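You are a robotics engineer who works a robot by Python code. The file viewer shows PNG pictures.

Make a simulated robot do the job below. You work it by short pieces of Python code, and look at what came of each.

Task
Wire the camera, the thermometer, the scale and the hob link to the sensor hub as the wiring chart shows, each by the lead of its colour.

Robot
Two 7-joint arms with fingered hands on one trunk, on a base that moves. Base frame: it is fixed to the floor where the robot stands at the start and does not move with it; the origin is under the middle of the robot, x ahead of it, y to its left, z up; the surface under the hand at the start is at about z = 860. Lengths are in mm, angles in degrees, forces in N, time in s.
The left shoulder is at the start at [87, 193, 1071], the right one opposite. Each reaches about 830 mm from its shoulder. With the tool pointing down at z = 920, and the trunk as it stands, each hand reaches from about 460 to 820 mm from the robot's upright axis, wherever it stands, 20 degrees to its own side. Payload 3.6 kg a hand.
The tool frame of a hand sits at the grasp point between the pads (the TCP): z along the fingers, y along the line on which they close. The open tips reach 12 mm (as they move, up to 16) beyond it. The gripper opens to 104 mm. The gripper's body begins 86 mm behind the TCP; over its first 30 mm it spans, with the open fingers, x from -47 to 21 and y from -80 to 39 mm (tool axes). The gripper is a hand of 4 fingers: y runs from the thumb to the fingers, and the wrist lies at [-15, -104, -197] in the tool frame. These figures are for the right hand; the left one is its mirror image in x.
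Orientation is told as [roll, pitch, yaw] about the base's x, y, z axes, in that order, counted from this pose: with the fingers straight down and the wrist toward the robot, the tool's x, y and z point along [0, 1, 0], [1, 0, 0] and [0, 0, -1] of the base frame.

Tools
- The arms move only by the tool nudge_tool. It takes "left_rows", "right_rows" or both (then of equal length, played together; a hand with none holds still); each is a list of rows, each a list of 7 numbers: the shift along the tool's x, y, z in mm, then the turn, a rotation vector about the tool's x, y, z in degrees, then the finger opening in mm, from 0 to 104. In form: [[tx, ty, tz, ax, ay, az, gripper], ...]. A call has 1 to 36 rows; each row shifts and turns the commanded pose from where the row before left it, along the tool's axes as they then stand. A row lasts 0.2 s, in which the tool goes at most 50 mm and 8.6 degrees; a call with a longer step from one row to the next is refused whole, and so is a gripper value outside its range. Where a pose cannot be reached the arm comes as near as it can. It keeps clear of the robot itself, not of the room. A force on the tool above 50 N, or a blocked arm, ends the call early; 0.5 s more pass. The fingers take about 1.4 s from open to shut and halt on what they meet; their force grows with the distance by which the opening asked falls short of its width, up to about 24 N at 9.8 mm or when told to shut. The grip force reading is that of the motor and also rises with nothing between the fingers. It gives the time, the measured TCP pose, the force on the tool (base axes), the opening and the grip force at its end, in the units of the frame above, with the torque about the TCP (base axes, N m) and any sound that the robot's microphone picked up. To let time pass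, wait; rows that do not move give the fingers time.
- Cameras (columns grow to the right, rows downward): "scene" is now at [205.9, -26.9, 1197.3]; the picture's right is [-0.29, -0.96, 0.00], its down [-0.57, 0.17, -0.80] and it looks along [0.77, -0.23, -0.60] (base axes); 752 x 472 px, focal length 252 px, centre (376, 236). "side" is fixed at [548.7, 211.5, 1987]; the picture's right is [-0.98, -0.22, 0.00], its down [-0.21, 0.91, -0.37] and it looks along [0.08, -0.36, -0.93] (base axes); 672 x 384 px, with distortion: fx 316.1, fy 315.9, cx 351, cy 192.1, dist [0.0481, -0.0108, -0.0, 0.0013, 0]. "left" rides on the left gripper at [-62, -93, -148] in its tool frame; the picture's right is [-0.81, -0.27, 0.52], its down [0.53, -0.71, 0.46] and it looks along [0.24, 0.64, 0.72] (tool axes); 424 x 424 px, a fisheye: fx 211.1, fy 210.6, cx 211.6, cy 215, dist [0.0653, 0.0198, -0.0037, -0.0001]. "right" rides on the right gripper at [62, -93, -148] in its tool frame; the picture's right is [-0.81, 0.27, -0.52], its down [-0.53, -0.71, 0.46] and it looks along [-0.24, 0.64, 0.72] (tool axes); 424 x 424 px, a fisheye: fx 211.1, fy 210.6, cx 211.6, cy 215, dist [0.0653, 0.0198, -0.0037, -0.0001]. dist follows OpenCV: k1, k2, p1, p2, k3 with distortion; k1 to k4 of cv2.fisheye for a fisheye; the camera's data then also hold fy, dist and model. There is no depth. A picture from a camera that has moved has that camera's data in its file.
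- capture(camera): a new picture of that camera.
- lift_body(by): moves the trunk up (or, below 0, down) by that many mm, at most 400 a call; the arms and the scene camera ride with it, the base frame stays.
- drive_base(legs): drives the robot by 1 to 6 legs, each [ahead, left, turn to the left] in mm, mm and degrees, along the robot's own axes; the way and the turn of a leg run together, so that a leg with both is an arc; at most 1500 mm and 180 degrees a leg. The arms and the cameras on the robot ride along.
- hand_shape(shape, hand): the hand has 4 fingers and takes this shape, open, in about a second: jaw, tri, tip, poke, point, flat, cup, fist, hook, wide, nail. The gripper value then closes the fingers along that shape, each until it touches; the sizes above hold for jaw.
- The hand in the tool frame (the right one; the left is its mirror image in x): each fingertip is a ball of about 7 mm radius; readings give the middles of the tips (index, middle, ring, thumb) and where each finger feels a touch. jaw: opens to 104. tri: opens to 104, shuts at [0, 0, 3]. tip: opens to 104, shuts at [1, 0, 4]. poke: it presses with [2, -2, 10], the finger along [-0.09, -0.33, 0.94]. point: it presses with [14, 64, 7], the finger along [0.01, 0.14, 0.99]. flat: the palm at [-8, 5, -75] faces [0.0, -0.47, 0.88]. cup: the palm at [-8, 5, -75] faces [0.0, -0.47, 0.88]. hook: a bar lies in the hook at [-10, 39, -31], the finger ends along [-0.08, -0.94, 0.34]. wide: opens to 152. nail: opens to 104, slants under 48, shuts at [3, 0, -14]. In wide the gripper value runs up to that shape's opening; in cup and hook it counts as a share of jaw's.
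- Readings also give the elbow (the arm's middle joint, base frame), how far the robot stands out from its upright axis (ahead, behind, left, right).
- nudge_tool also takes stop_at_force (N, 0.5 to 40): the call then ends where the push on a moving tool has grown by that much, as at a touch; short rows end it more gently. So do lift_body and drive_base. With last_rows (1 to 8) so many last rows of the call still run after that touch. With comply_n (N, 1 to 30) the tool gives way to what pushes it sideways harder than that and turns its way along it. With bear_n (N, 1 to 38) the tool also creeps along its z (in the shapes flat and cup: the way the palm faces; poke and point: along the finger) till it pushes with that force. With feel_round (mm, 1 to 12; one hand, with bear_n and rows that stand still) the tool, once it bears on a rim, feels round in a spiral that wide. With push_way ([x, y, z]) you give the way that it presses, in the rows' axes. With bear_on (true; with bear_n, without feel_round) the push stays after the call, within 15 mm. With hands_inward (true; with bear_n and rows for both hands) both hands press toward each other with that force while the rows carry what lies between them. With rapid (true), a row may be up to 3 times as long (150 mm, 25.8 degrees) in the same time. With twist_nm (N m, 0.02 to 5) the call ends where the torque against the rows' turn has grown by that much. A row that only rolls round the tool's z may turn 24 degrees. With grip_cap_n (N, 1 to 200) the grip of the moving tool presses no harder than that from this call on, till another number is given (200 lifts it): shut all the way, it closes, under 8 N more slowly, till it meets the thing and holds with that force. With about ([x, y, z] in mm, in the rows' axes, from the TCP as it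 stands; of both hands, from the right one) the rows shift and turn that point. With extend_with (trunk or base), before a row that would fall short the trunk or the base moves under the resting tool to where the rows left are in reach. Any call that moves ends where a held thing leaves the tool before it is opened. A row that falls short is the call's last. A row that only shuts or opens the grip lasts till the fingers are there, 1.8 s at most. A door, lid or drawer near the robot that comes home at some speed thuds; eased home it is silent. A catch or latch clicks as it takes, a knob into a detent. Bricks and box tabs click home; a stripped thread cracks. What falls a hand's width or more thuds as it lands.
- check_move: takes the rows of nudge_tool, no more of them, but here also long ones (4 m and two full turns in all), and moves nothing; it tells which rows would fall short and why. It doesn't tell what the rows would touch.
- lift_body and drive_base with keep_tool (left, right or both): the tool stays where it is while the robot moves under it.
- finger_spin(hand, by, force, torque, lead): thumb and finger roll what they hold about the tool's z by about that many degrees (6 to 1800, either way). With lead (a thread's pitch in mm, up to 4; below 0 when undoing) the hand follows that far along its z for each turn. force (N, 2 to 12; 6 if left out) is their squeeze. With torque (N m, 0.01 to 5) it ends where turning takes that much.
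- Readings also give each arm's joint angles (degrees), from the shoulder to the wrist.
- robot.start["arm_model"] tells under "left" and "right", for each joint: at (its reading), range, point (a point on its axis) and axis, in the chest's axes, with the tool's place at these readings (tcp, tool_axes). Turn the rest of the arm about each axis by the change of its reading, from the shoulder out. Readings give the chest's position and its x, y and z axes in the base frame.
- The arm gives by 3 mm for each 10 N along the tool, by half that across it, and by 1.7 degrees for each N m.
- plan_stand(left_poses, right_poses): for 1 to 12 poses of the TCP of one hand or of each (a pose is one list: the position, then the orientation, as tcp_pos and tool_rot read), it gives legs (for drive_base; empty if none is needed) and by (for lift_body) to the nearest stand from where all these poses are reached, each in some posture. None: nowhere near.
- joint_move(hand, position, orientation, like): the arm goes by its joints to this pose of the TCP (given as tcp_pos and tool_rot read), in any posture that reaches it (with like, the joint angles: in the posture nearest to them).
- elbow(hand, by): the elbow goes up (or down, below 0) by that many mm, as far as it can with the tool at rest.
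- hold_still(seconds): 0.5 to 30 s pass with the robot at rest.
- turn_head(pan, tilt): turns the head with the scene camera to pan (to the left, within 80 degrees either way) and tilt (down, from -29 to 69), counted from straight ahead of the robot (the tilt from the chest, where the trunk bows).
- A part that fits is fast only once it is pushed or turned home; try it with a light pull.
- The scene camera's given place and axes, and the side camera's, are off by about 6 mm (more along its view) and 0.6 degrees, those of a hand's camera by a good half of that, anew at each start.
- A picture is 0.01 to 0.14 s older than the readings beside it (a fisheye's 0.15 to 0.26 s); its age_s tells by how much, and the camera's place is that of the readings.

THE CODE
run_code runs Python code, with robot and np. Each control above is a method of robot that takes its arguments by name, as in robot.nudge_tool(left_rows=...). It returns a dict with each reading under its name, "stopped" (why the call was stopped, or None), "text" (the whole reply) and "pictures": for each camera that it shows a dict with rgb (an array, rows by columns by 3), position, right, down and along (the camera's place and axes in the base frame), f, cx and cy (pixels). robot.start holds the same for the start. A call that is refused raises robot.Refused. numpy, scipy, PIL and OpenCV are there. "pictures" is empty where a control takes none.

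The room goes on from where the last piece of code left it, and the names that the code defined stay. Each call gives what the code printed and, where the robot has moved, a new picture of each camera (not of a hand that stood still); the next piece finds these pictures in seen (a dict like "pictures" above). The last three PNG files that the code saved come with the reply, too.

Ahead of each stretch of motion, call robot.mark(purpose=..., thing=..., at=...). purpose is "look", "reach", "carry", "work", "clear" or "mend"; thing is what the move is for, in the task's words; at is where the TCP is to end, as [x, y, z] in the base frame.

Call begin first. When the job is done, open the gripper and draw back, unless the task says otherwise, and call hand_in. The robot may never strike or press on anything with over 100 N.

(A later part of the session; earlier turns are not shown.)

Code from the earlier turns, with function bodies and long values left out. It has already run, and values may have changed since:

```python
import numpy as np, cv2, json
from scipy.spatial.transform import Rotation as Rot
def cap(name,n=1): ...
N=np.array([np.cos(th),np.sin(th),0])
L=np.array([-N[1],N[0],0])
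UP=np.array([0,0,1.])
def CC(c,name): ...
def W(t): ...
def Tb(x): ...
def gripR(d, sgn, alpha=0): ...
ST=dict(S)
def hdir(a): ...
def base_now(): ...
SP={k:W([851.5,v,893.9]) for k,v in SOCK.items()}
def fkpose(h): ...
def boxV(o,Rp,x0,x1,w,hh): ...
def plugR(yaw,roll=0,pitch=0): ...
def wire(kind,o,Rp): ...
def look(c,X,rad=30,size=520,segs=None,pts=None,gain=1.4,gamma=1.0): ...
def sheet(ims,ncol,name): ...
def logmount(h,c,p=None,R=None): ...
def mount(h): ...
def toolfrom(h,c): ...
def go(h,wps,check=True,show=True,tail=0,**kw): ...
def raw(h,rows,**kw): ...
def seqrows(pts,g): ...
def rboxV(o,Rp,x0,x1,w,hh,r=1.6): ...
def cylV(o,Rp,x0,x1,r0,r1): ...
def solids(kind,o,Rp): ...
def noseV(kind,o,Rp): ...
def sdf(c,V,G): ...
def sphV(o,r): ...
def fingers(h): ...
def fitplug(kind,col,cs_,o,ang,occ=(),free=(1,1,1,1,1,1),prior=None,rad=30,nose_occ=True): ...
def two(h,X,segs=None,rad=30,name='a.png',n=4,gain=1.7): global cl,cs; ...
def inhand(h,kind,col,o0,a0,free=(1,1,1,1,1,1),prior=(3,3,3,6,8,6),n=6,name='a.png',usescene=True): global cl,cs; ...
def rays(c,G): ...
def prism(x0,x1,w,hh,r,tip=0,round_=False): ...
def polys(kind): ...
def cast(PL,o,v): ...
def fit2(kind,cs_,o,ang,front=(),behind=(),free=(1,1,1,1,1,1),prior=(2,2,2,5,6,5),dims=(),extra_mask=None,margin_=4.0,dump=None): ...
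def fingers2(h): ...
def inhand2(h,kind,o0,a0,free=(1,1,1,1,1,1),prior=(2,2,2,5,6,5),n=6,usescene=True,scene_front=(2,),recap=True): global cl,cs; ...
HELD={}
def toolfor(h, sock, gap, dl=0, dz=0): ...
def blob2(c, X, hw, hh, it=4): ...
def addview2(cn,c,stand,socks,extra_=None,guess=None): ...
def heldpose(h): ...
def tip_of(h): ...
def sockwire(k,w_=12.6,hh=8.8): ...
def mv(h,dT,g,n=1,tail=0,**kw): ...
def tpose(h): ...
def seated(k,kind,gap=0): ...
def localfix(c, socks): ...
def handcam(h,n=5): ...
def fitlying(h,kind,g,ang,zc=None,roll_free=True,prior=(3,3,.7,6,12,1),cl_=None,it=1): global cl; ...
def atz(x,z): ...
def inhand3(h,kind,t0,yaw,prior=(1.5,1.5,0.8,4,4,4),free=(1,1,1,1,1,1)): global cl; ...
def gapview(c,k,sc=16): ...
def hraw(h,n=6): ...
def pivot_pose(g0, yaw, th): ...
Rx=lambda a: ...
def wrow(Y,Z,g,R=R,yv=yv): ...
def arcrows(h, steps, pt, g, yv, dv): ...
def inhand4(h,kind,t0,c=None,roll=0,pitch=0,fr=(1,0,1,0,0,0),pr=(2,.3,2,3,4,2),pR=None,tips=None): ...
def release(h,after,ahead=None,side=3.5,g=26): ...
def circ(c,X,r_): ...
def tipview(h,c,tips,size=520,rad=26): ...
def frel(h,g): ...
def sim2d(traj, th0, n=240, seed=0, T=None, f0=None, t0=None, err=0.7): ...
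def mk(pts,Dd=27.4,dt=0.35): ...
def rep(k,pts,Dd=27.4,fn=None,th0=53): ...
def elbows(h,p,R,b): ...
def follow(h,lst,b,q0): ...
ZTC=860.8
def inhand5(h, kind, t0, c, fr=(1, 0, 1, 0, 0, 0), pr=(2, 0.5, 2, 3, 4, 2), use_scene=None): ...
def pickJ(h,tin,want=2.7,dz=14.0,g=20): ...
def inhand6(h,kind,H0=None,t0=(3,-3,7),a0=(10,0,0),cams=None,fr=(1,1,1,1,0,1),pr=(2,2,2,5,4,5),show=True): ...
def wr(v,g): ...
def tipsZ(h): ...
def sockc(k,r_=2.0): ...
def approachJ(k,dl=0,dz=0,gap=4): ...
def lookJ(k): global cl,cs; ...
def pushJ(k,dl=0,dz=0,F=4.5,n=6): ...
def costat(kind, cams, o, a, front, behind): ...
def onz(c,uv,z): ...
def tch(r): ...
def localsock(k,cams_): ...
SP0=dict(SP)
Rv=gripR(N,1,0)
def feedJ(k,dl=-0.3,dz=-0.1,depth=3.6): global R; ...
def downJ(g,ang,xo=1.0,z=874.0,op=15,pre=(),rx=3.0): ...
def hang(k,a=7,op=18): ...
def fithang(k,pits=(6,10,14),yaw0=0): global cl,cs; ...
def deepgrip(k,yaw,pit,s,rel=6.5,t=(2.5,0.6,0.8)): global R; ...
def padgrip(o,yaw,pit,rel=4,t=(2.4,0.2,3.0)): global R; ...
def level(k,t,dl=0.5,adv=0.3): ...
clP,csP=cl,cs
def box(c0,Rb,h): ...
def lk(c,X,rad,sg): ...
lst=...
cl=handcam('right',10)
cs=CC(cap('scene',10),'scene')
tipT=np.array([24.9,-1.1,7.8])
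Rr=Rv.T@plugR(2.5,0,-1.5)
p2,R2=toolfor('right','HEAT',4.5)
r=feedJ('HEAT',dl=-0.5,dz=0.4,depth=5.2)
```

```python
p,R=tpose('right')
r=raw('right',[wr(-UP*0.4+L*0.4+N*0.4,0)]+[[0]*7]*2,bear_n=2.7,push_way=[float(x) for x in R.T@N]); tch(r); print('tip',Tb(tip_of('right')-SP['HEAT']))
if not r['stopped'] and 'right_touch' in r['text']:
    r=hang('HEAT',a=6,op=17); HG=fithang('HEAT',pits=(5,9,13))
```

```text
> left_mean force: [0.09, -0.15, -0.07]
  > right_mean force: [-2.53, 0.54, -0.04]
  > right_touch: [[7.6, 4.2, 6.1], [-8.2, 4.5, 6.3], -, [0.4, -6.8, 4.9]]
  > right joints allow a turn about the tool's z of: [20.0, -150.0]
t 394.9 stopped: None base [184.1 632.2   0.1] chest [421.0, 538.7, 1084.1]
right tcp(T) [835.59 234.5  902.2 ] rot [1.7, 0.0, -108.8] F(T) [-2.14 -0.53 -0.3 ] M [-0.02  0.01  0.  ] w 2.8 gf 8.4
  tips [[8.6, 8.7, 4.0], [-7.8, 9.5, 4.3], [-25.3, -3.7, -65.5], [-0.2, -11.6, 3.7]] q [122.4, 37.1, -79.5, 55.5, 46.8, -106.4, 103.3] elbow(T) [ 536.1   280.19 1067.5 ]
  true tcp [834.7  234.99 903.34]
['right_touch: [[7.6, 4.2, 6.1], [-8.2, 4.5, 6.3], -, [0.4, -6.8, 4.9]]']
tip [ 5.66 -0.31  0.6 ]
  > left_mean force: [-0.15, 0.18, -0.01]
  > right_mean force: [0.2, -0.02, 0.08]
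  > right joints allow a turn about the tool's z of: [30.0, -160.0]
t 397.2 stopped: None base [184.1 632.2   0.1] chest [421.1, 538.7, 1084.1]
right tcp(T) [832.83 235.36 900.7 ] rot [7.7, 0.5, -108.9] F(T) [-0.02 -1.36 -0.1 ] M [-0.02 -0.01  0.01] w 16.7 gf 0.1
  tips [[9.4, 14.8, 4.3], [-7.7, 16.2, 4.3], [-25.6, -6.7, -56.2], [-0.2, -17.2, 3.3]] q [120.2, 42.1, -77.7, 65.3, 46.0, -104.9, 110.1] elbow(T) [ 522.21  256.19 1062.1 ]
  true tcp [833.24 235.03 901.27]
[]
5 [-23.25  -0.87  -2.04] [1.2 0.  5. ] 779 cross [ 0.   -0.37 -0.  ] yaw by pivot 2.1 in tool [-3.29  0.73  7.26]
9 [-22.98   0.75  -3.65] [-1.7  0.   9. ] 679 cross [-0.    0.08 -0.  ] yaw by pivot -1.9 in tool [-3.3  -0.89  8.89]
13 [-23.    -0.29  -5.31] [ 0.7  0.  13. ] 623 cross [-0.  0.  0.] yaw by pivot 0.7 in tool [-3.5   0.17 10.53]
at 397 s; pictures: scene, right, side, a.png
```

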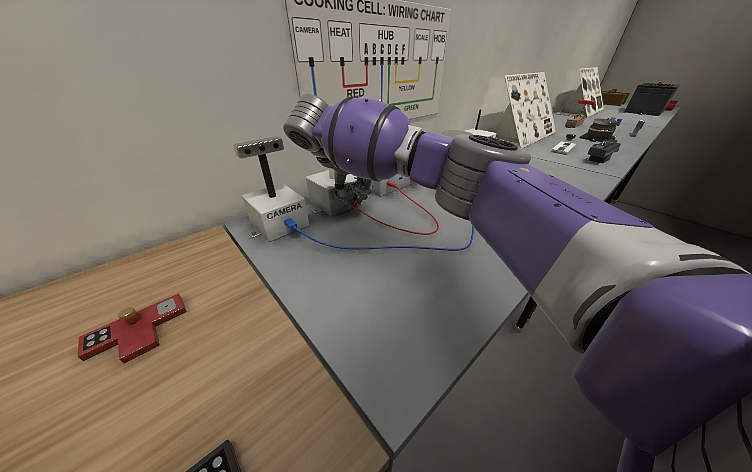

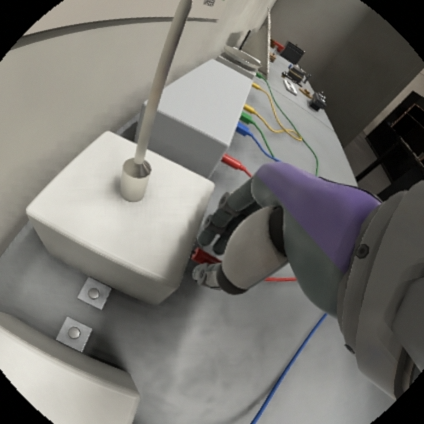

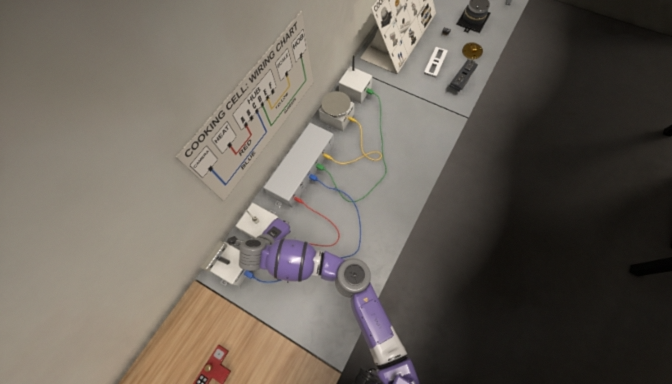

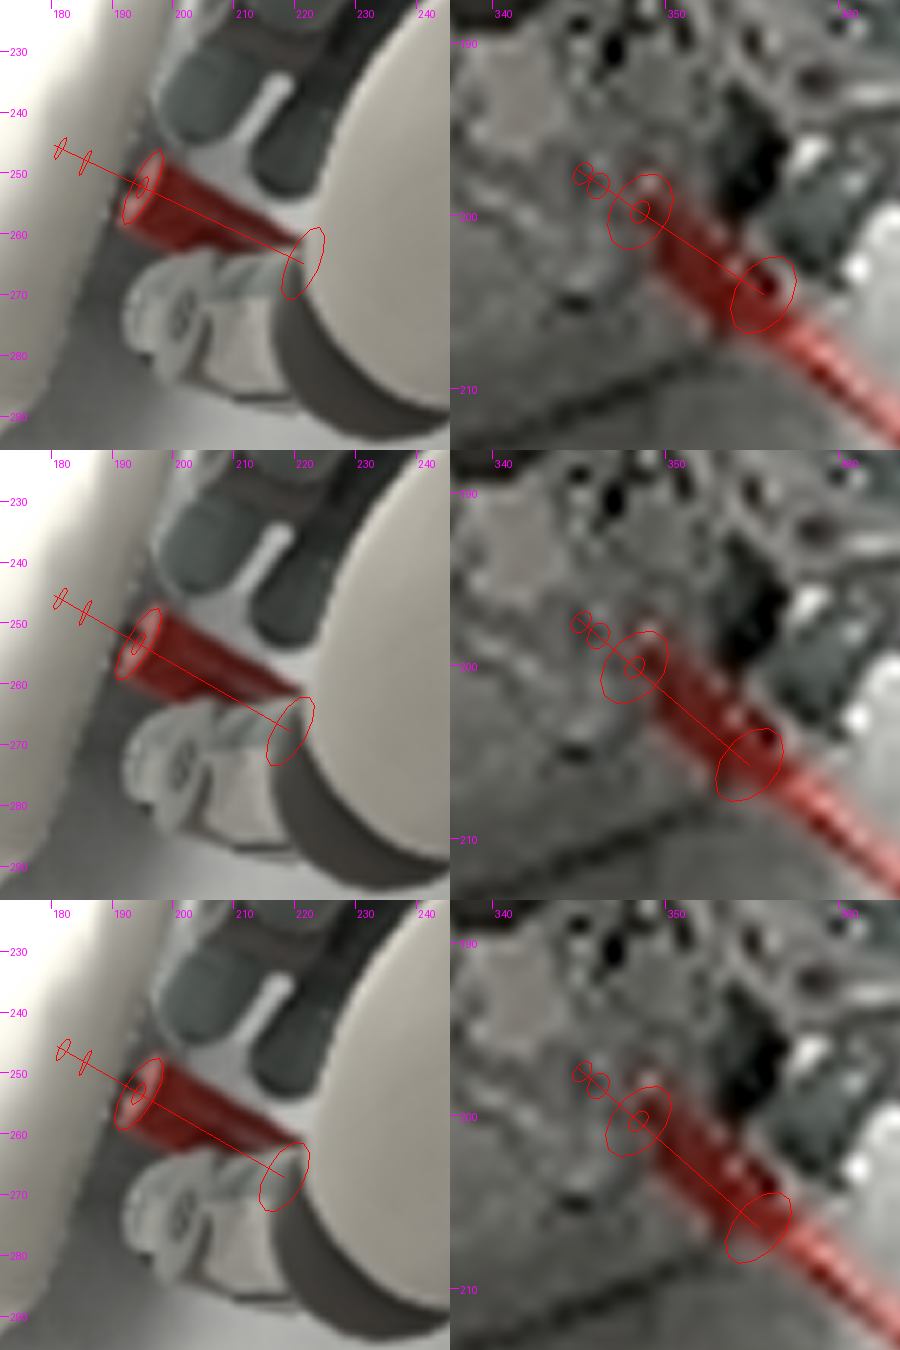

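```python
oH=SP['HEAT']+W([-23.05,0.6,-3.6])-W([0,0,0])
pg=padgrip(oH,-3.5,8.5,t=(2.4,0.8,3.6))
p,R=tpose('right'); tt=R.T@(oH-p)
if 2.7<tt[2]<4.6 and 1.3<tt[0]<3.5:
    r=raw('right',[[0,0,0,0,0,0,12],[0,0,0,0,0,0,7],[0]*7,[0]*7],grip_cap_n=9); tch(r)
HG=fithang('HEAT',pits=(2,6,10))
```

```text
> left_mean force: [0.37, -0.21, 0.07]
  > right_mean force: [-0.11, -0.35, 0.15]
  > right joints allow a turn about the tool's z of: [40.0, -170.0]
t 398.7 stopped: None base [184.1 632.2   0.1] chest [421.2, 538.7, 1084.1]
right tcp(T) [826.18 236.73 895.3 ] rot [12.6, 0.1, -109.7] F(T) [-0.06  0.92 -0.9 ] M [-0.02  0.02  0.01] w 16.7 gf 0.0
  tips [[9.4, 14.8, 4.3], [-7.7, 16.2, 4.3], [-24.6, -6.8, -55.0], [-0.2, -17.2, 3.3]] q [117.8, 45.7, -76.8, 73.5, 44.4, -104.3, 117.0] elbow(T) [ 507.2   241.66 1055.3 ]
  true tcp [827.39 237.69 895.05] err [-0.67  0.77 -0.02] rot err [ 0.05 -0.12  0.13]
[]
plug in tool [3.1  1.54 3.74]
  > left_mean force: [0.16, -0.04, 0.08]
  > right_mean force: [0.21, 0.09, 0.25]
  > right_touch: [[7.6, 6.0, 2.9], [-7.5, 6.2, 2.5], -, [0.4, -5.3, 1.6]]
  > right joints allow a turn about the tool's z of: [40.0, -170.0]
t 400.3 stopped: None base [184.1 632.2   0.1] chest [421.2, 538.7, 1084.1]
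right tcp(T) [826.18 236.73 895.3 ] rot [12.6, 0.1, -109.7] F(T) [0.37 0.52 0.5 ] M [0.01 0.   0.  ] w 11.1 gf 9.3
  tips [[7.7, 10.6, 3.3], [-8.6, 10.0, 3.1], [-24.6, -5.8, -62.4], [-0.3, -11.1, 1.5]] q [117.8, 45.7, -76.8, 73.5, 44.4, -104.3, 117.0] elbow(T) [ 507.2   241.66 1055.3 ]
  true tcp [827.42 237.71 895.06]
['right_touch: [[7.6, 6.0, 2.9], [-7.5, 6.2, 2.5], -, [0.4, -5.3, 1.6]]']
2 [-22.85   0.64  -0.8 ] [0.1 0.  2. ] 1701 cross [ 0.    0.67 -0.01] yaw by pivot -1.6 in tool [3.88 1.51 1.06]
6 [-23.38  -0.38  -2.47] [3.5 0.  6. ] 1590 cross [ 0.    1.06 -0.01] yaw by pivot 0.9 in tool [3.06 2.56 2.58]
10 [-24.28  -3.62  -4.32] [18.9  0.  10. ] 1278 cross [0.   4.68 0.21] yaw by pivot 8.5 in tool [1.96 5.85 4.23]
at 400 s; pictures: scene, right, side, a.png
```

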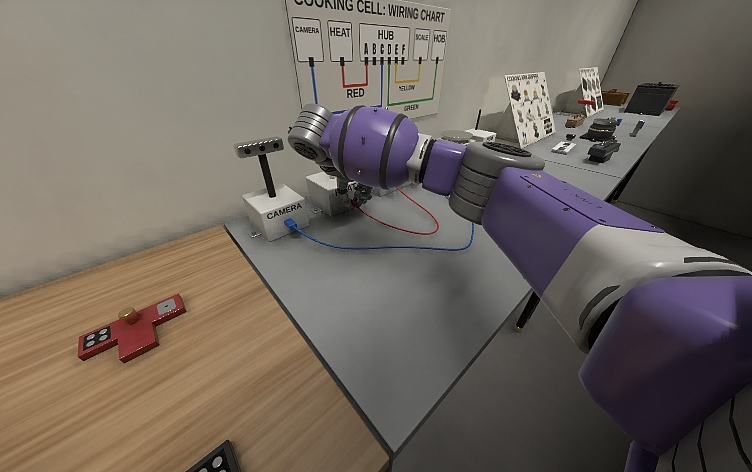

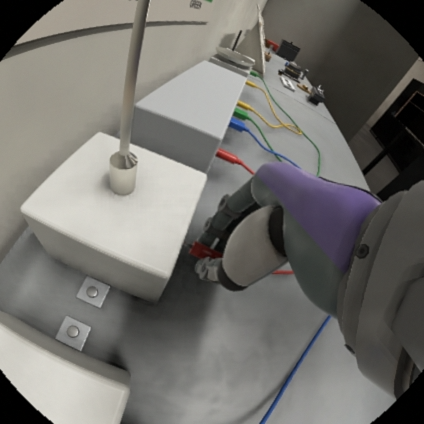

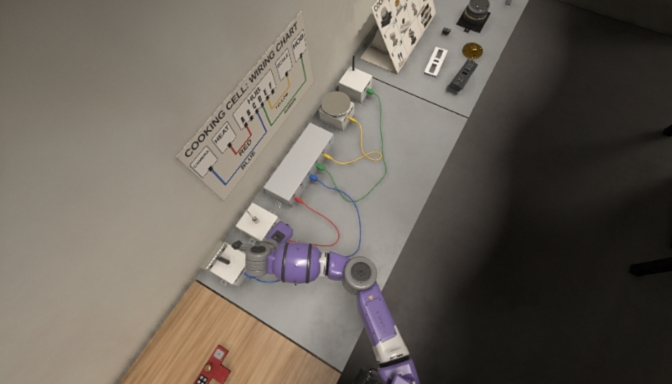

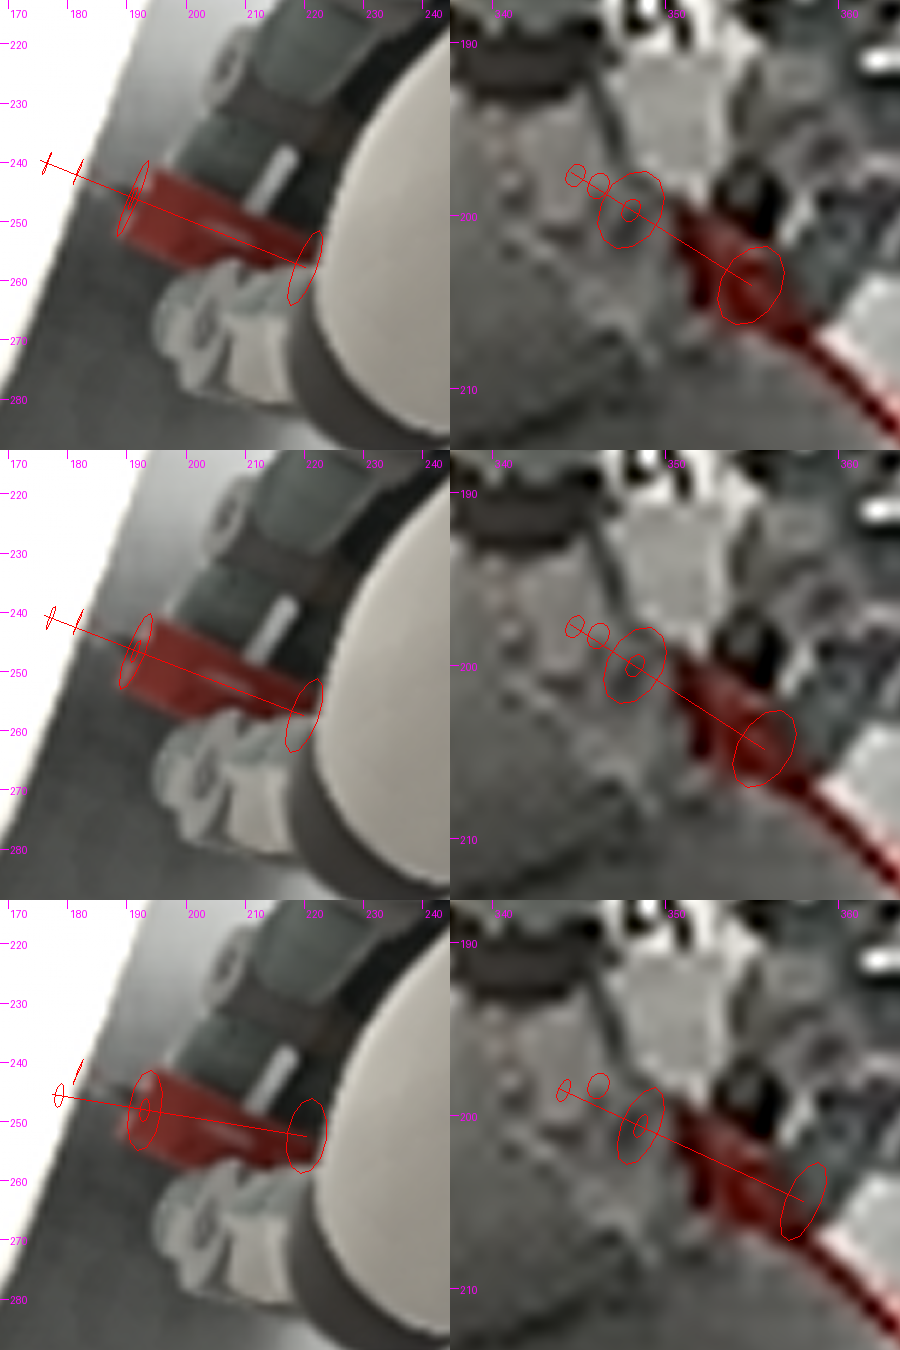

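```python
p,R=tpose('right'); t=np.array([3.4,0.8,2.0]); o=p+R@t; e=Tb(o-SP['HEAT']); print('centre',e)
yaw=np.degrees(np.arctan2(0.4-e[1],-e[0])); pit=np.degrees(np.arctan2(-e[2],-e[0])); print(yaw,pit); HELD['right']=(t,R.T@plugR(yaw,0,pit),'J')
P=SP['HEAT']+N*1.5; Q=Rot.from_rotvec(L*np.radians(pit-2)-UP*np.radians(yaw)).as_matrix()
r=go('right',[(P+Q@(p-P)+N*0.3,Q@R,0)],v=4,w=4,tail=1,grip_cap_n=200); tch(r)
if not r['stopped'] and 'right_touch' in r['text']:
    p,R=tpose('right'); o=p+R@np.array([3.4,1.0,1.4]); e=Tb(o-SP['HEAT']); print('centre off axis',e)
    cor=-L*np.clip(e[1]-0.4,-1.2,1.2)*0.7-UP*np.clip(e[2]+0.4,-1.2,1.2)*0.7
    r=raw('right',[wr(cor,0)]+[[0]*7]*8,bear_n=14,push_way=[float(x) for x in R.T@N]); tch(r)
lookJ('HEAT')
```

```text
centre [-23.07   1.36  -1.82]
-2.3937609848381878 4.5145765286468365
  > right joints allow a turn about the tool's z of: [40.0, -160.0]
t 401.6 stopped: None base [184.1 632.2   0.1] chest [421.1, 538.7, 1084.1]
right tcp(T) [828.38 235.61 896.2 ] rot [10.1, -0.3, -107.5] F(T) [-0.01 -0.32  0.4 ] M [ 0.04  0.   -0.01] w 4.7 gf 0.2
  tips [[8.8, 8.4, 3.2], [-9.2, 1.6, 0.9], [-25.6, -3.8, -66.0], [0.7, 0.7, -1.4]] q [118.5, 45.0, -77.1, 71.4, 44.9, -104.1, 112.7] elbow(T) [ 510.52  242.43 1055.5 ]
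  true tcp [828.45 235.88 895.85] err [ 0.81 -0.66 -0.46] rot err [-0.25 -0.01 -0.08]
[]
tip [ 6.43 -0.37 -0.19]
at 402 s; pictures: scene, right, side, a.png
```

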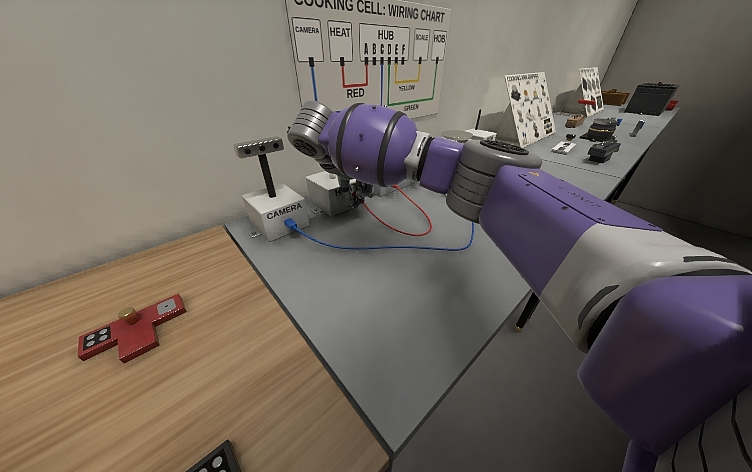

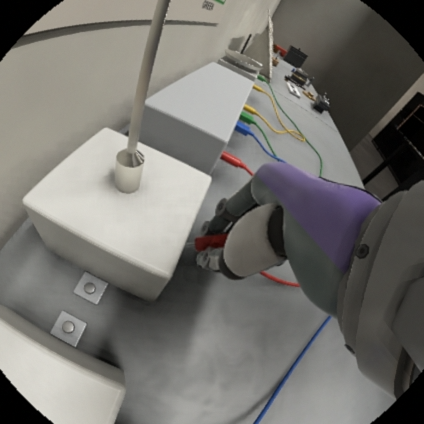

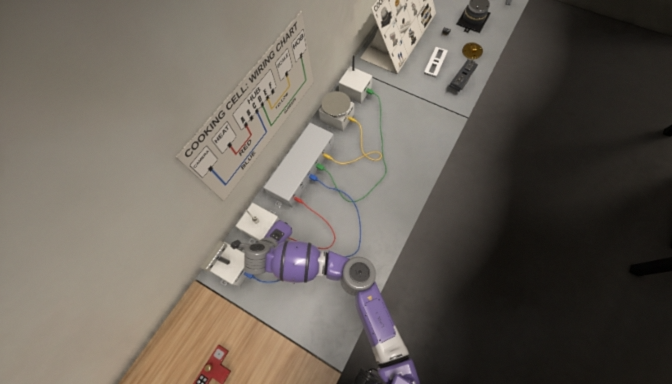

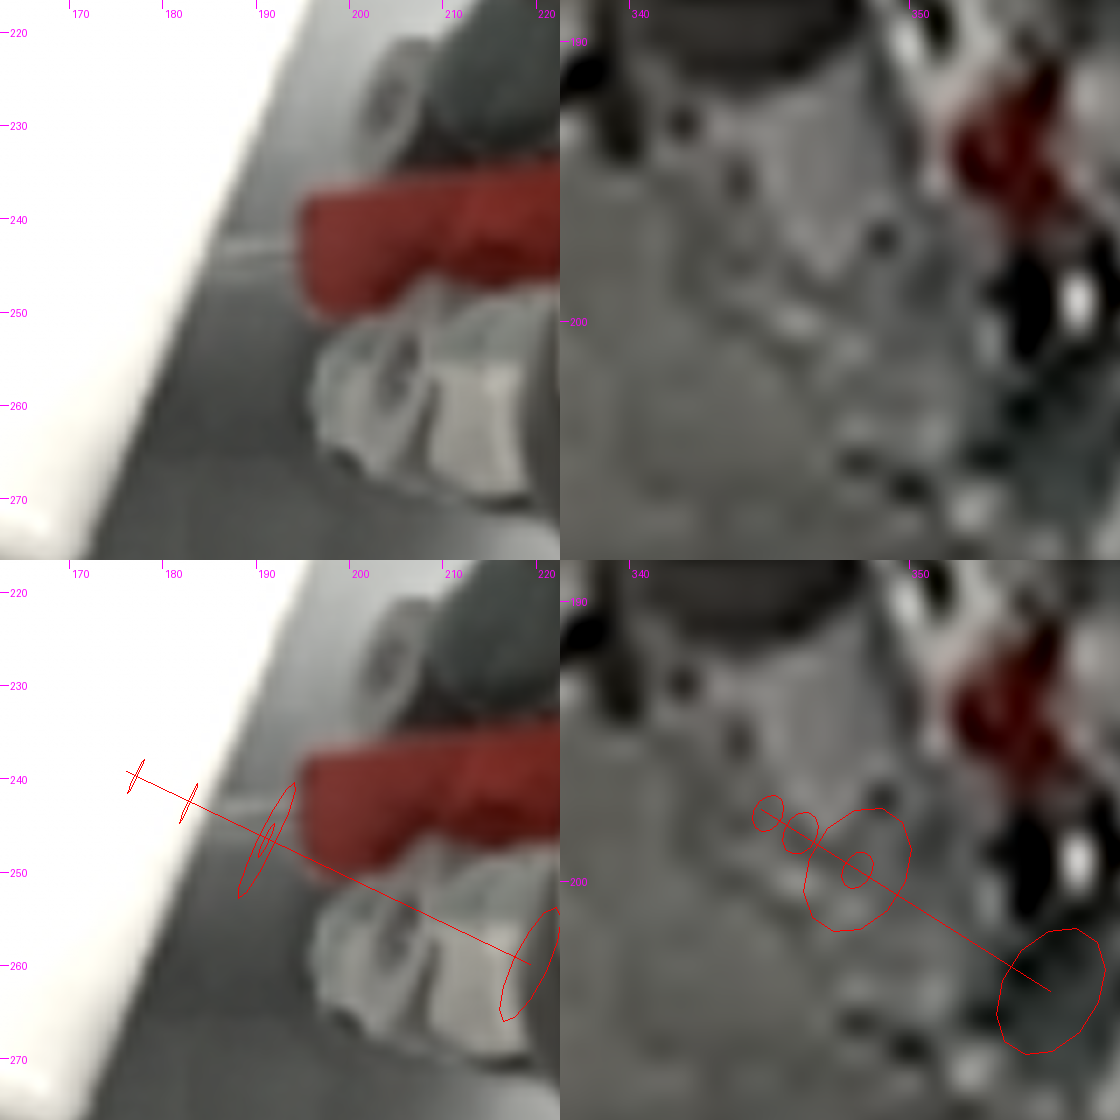

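```python
p,R=tpose('right'); ims=[]; F=fingers2('right'); k='HEAT'; FT={}
for pit,yaw in ((-18,20),(-26,14),(-34,8)):
    Rp=plugR(yaw,0,pit); o2=SP[k]-Rp[:,0]*26; a2=[yaw,0,pit]
    for it in range(3): o2,a2,cst,_=fit2('J',[cl],o2,a2,front=[[F[2]]],behind=[F[:2]],free=(1,1,0,1,0,0),prior=(3,3,3,8,1,8))
    Rp=plugR(*a2); s=(SP[k]-o2)@N/(Rp[:,0]@N); print(pit,np.round(a2,1),round(cst),'s',round(s,1),'cross',Tb(o2+Rp[:,0]*s-SP[k]),'in tool',(R.T@(o2-p)).round(1)); FT[pit]=(o2,a2)
    ims+=[look(c,SP[k]-N*22+UP*6,size=450,rad=40,gain=g_,gamma=0.8,segs=sockc(k)+wire('J',o2,Rp)) for c,g_ in [(cl,1.1),(cs,1.9)]]
sheet(ims,2,'a.png'); print(r['text'][:900])
```

```text
-18 [ 40.1   0.  -18. ] 970 s 29.7 cross [ 0.   14.16 -1.16] in tool [ 5.5  4.6 -7. ]
-26 [ 37.3   0.  -26. ] 1116 s 30.0 cross [-0.   13.93 -1.74] in tool [  6.2   2.9 -10.3]
-34 [  7.6   0.  -34. ] 1330 s 26.0 cross [-0.   -0.02  0.02] in tool [  6.9   3.4 -13.3]
time: 401.6
left_tcp_pos: [879.1, 750.0, 1069.3]
left_tool_rot: [-12.4, -0.1, 48.1]
left_wrist_force: [0.1, -0.8, -0.5]
left_wrist_torque: [0.0, 0.0, -0.01]
left_width: 25.2
left_grip_force: 0.0
left_shape: tri
left_fingertips: [[-9.2, 20.2, 4.3], [8.9, 19.7, 4.5], [24.4, -7.4, -55.4], [0.4, -21.2, 3.2]]
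left_joint angles: [163.3, 70.4, -94.7, 124.5, 78.7, -114.8, 111.3]
left_elbow: [671.5, 964.7, 1154.5]
right_tcp_pos: [861.2, -7.9, 896.2]
right_tool_rot: [10.1, -0.3, -107.5]
right_wrist_force: [-0.1, -0.3, 0.4]
right_wrist_torque: [0.04, -0.01, -0.01]
right_width: 4.7
right_grip_force: 0.2
right_shape: tri
right_fingertips: [[8.8, 8.4, 3.2], [-9.2, 1.6, 0.9], [-25.6, -3.8, -66.0], [0.7, 0.7, -1.4]]
right_joint angles: [118.5, 45.0, -77.1, 71.4, 44.9, -104.1, 112.7]
right_elbow: [558.2, 88.4, 1055.5]
right joints allow a turn about the tool's z of: [40.0, -160.0]
trunk travel left (down
at 402 s; pictures: a.png
```

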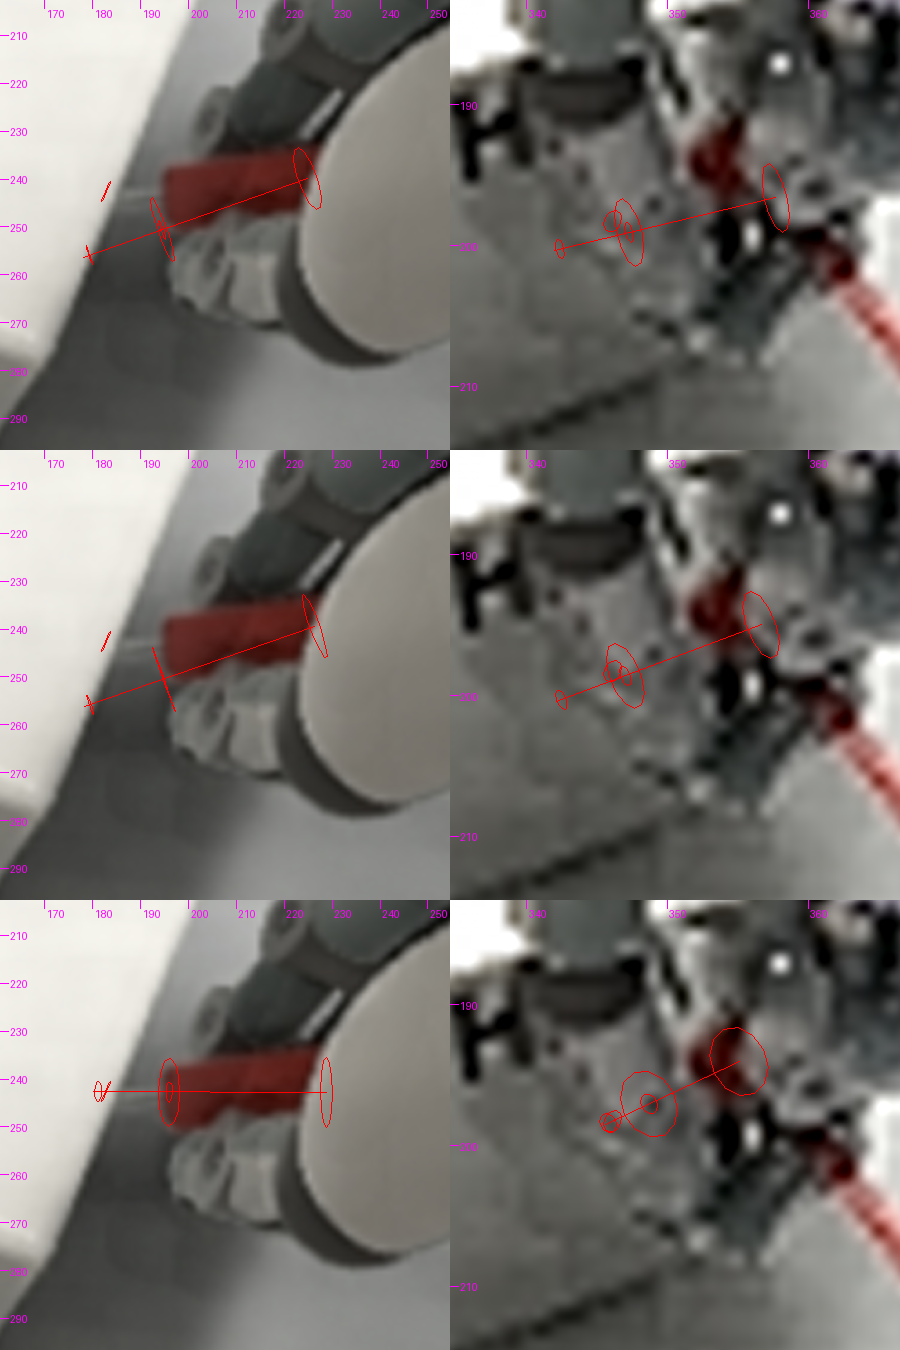

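```python
p,R=tpose('right')
robot.mark(purpose='mend',thing='red lead, plug in the thermometer',at=[float(x) for x in p-UP*15])
r=raw('right',[wr(-UP*1.6+N*0.25+L*0.3,0)]*5+[[0]*7],grip_cap_n=3); tch(r)
cs=CC(cap('scene',10),'scene'); cl=handcam('right',8)
sheet([look(c,SP[k]-N*22+UP*2,size=560,rad=40,gain=g_,gamma=0.8,segs=sg) for sg in (None,sockc(k)+wire('J',SP[k]-plugR(5,0,-10)[:,0]*24,plugR(5,0,-10))) for c,g_ in [(cl,1.1),(cs,1.9)]],2,'a.png')
```

```text
> right joints allow a turn about the tool's z of: [40.0, -160.0]
t 403.4 stopped: None base [184.1 632.2   0.1] chest [421.1, 538.7, 1084.1]
right tcp(T) [828.8  236.67 889.4 ] rot [10.1, -0.3, -107.5] F(T) [ 0.06 -0.19 -0.3 ] M [-0.04  0.01  0.03] w 0.0 gf 3.6
  tips [[9.0, 6.3, 4.3], [-8.7, 1.4, 2.6], [-24.4, -6.0, -60.8], [0.4, -3.1, 2.2]] q [117.7, 44.8, -77.1, 71.2, 44.6, -103.5, 113.2] elbow(T) [ 510.53  244.52 1050.6 ]
  true tcp [828.7  236.26 888.5 ]
[]
at 403 s; pictures: scene, right, side, a.png
```

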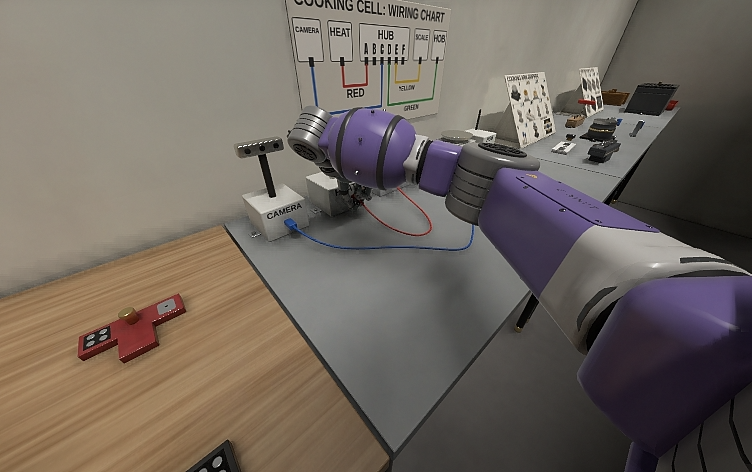

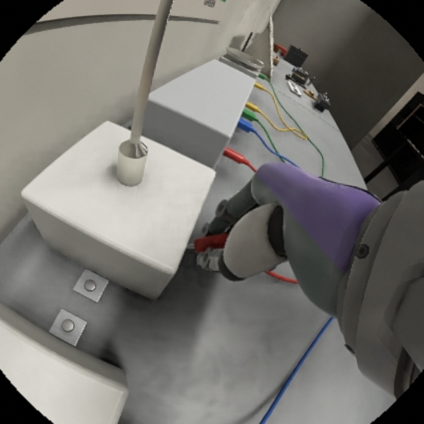

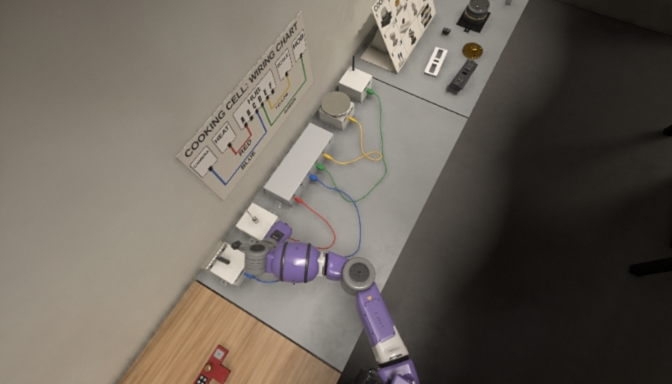

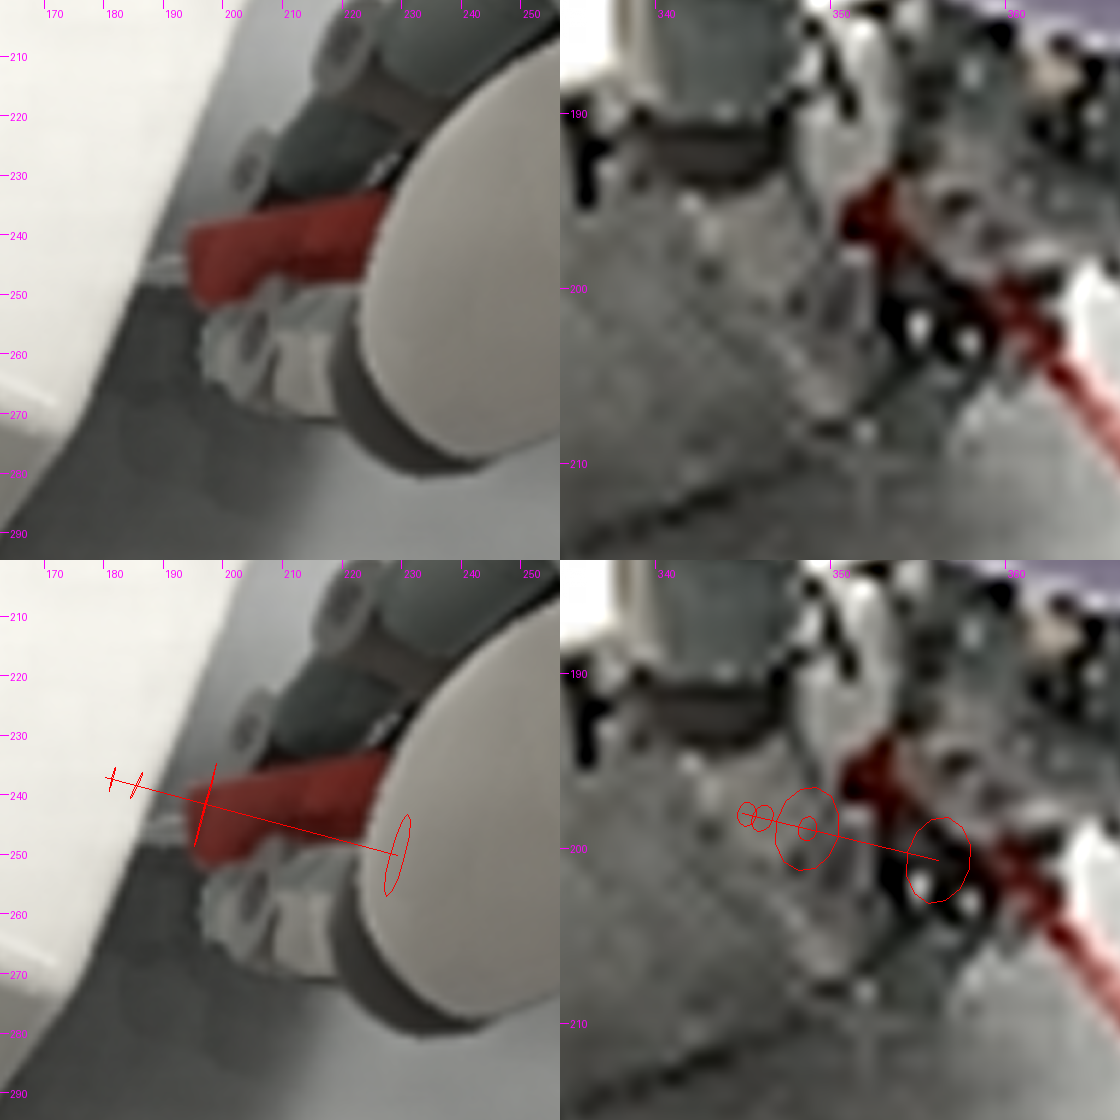

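```python
p,R=tpose('right'); Rk=gripR(hdir(2),1,2)@Rx(1.2); pk=W([795,236,874.5])
robot.mark(purpose='mend',thing='red lead, second plug',at=[float(x) for x in pk])
r=go('right',[(W([812,236,885]),gripR(hdir(0),1,7),0),(pk,Rk,0)],v=6,w=2,blend=8); tch(r)
cs=CC(cap('scene',10),'scene'); cl=handcam('right',8); p,R=tpose('right')
sheet([look(c,p+N*5+UP*8,size=560,rad=45,gain=g_,gamma=0.8) for c,g_ in [(cl,1.2),(cs,1.9)]],2,'a.png')
```

```text
> right joints allow a turn about the tool's z of: [50.0, -160.0]
  > stopped in row 7 (right hand): the held thing left the tool; the commanded pose is now the measured one
t 405.2 stopped: stopped in row 7 (right hand): the held thing left the tool; the commanded pose is now the measured one base [184.1 632.2   0.1] chest [421.2, 538.7, 1084.1]
right tcp(T) [804.43 237.31 881.3 ] rot [4.9, 0.4, -105.8] F(T) [-0.05  0.51 -0.6 ] M [ 0.04  0.03 -0.01] w 0.0 gf 2.9
  tips [[9.0, 6.3, 4.3], [-8.7, 1.4, 2.6], [-24.4, -6.0, -60.8], [0.4, -3.1, 2.2]] q [116.8, 46.8, -76.7, 74.4, 46.9, -106.7, 110.2] elbow(T) [ 500.07  238.62 1047.4 ]
  true tcp [804.18 237.61 880.8 ] err [9.18 1.61 6.3 ] rot err [-0.66 -2.86 -1.46]
[]
at 405 s; pictures: scene, right, side, a.png
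```

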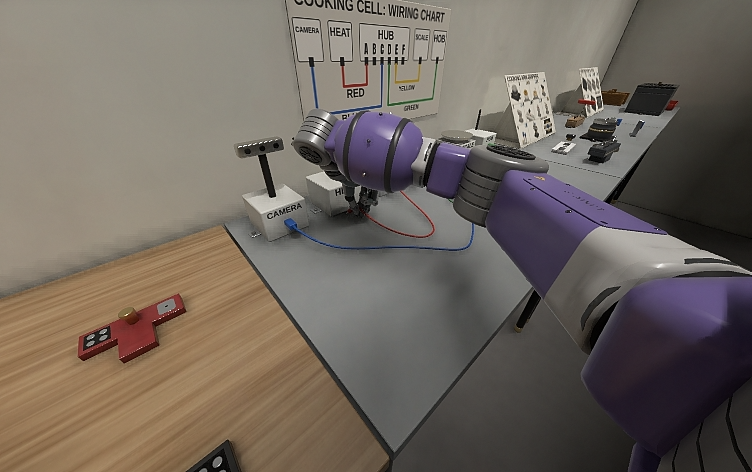

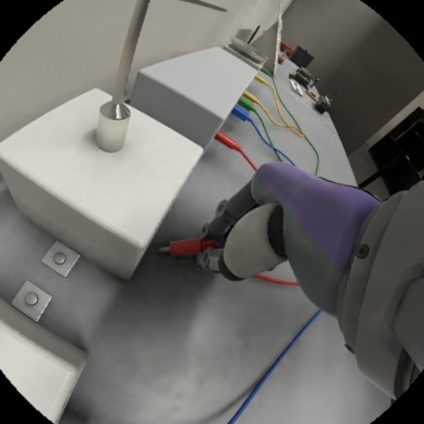

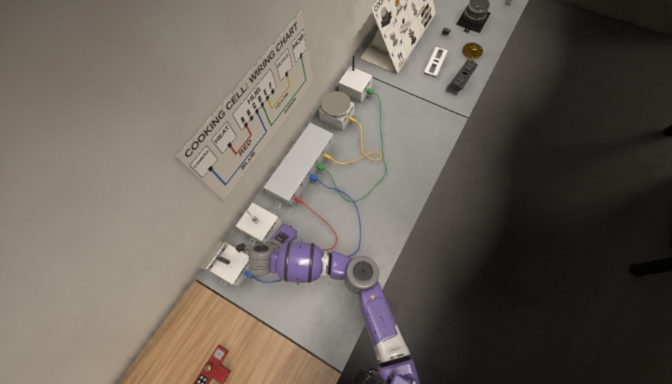

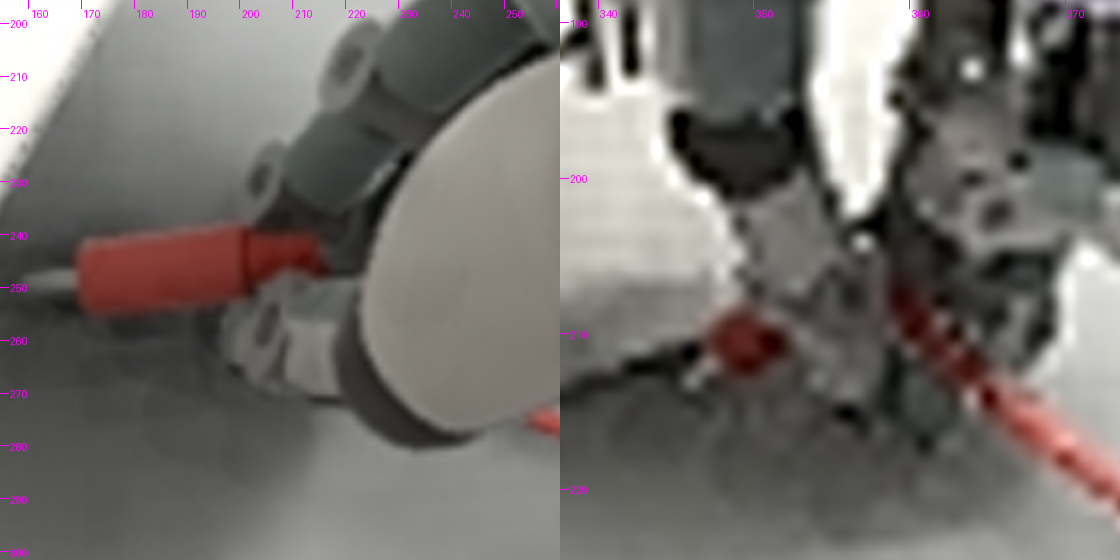

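```python
p,R=tpose('right')
r=raw('right',[wr(-UP*2.5,0),wr(-UP*2.5,3),wr(0*UP,7),wr(0*UP,11),wr(0*UP,15),wr(0*UP,17),wr(0*UP,17),wr(0*UP,17)]); tch(r)
cs=CC(cap('scene',10),'scene'); cl=handcam('right',8); p,R=tpose('right')
sheet([look(c,p+N*15-UP*8,size=560,rad=45,gain=g_,gamma=0.8) for c,g_ in [(cl,1.2),(cs,1.9)]],2,'a.png')
```

```text
> left_mean force: [-0.13, -0.07, -0.05]
  > right_mean force: [0.1, 0.06, 0.0]
  > right joints allow a turn about the tool's z of: [50.0, -160.0]
t 407.6 stopped: None base [184.1 632.2   0.1] chest [421.1, 538.7, 1084.1]
right tcp(T) [805.15 238.05 874.4 ] rot [4.9, 0.4, -105.7] F(T) [ 0.91 -0.25  0.2 ] M [ 0.01 -0.04  0.05] w 16.1 gf 0.1
  tips [[9.0, 16.6, 3.8], [-9.0, 15.4, 4.1], [-25.5, -7.2, -55.5], [1.0, -16.1, 2.8]] q [116.2, 46.9, -76.7, 74.4, 46.8, -106.3, 110.5] elbow(T) [ 501.75  237.87 1046.2 ]
  true tcp [804.51 237.93 874.83]
[]
at 408 s; pictures: scene, right, side, a.png
```

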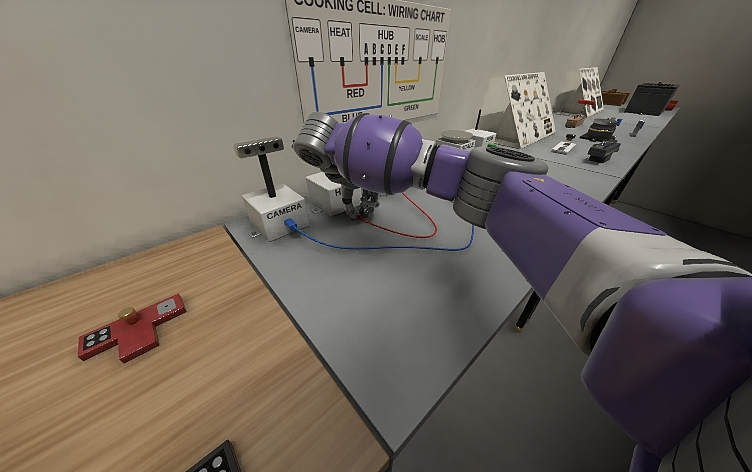

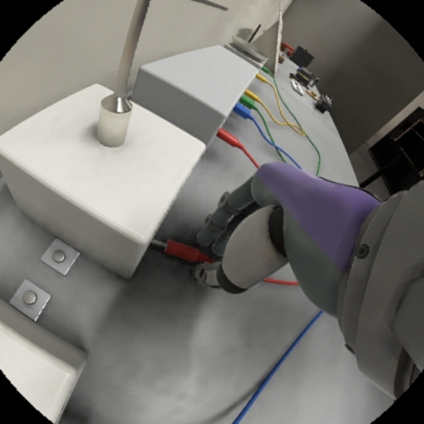

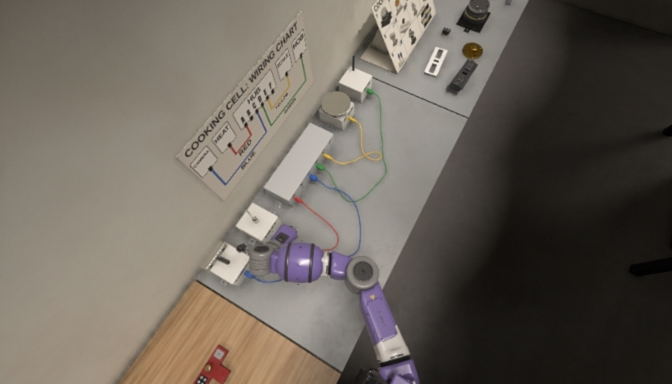

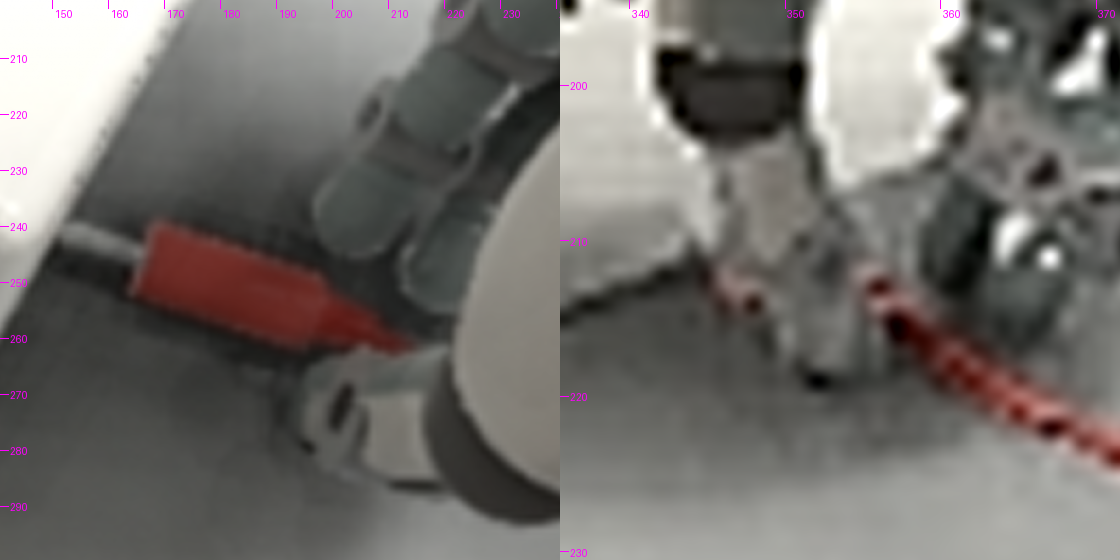

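```python
a_=onz(cl,[166.5,245.8],ZTC+6); c_=onz(cl,[196,255],ZTC+6); g=(a_+c_)/2; d=Tb(a_-c_); ang=[np.degrees(np.arctan2(d[1],d[0])),0,0]; print(Tb(g),ang)
g,ang=fitlying('right','J',g,ang,cl_=cl,it=3); print('tip',Tb(g+plugR(*ang)[:,0]*28.5))
sheet([look(cl,g,size=560,rad=40,gain=1.3,gamma=0.8,segs=wire('J',g,plugR(*ang)))],1,'a.png')
Rk=gripR(hdir(ang[0]),1,0)@Rx(1.5); pk=g-Rk@np.array([0.8,-0.5,5.2])
C=np.array([Tb(pk+Rk@np.array([x,y,z])) for x in(47,77) for y in(-80,-114) for z in(-138,-175)]); print('camera box',C.min(0),C.max(0))
print('index front',Tb(pk+Rk@np.array([9,15,4]))[0]+7)
```

```text
[827.4  242.58 866.8 ] [np.float64(12.500554959398707), 0, 0]
plug [827.74 242.73 866.8 ] [12.27  0.    0.  ] 1028 in tool [22.52 -4.47 10.  ]
tip [855.59 248.79 866.8 ]
camera box [ 849.57  325.6  1012.03] [ 886.32  366.13 1049.91]
index front 846.0505771362652
at 408 s; pictures: a.png
```

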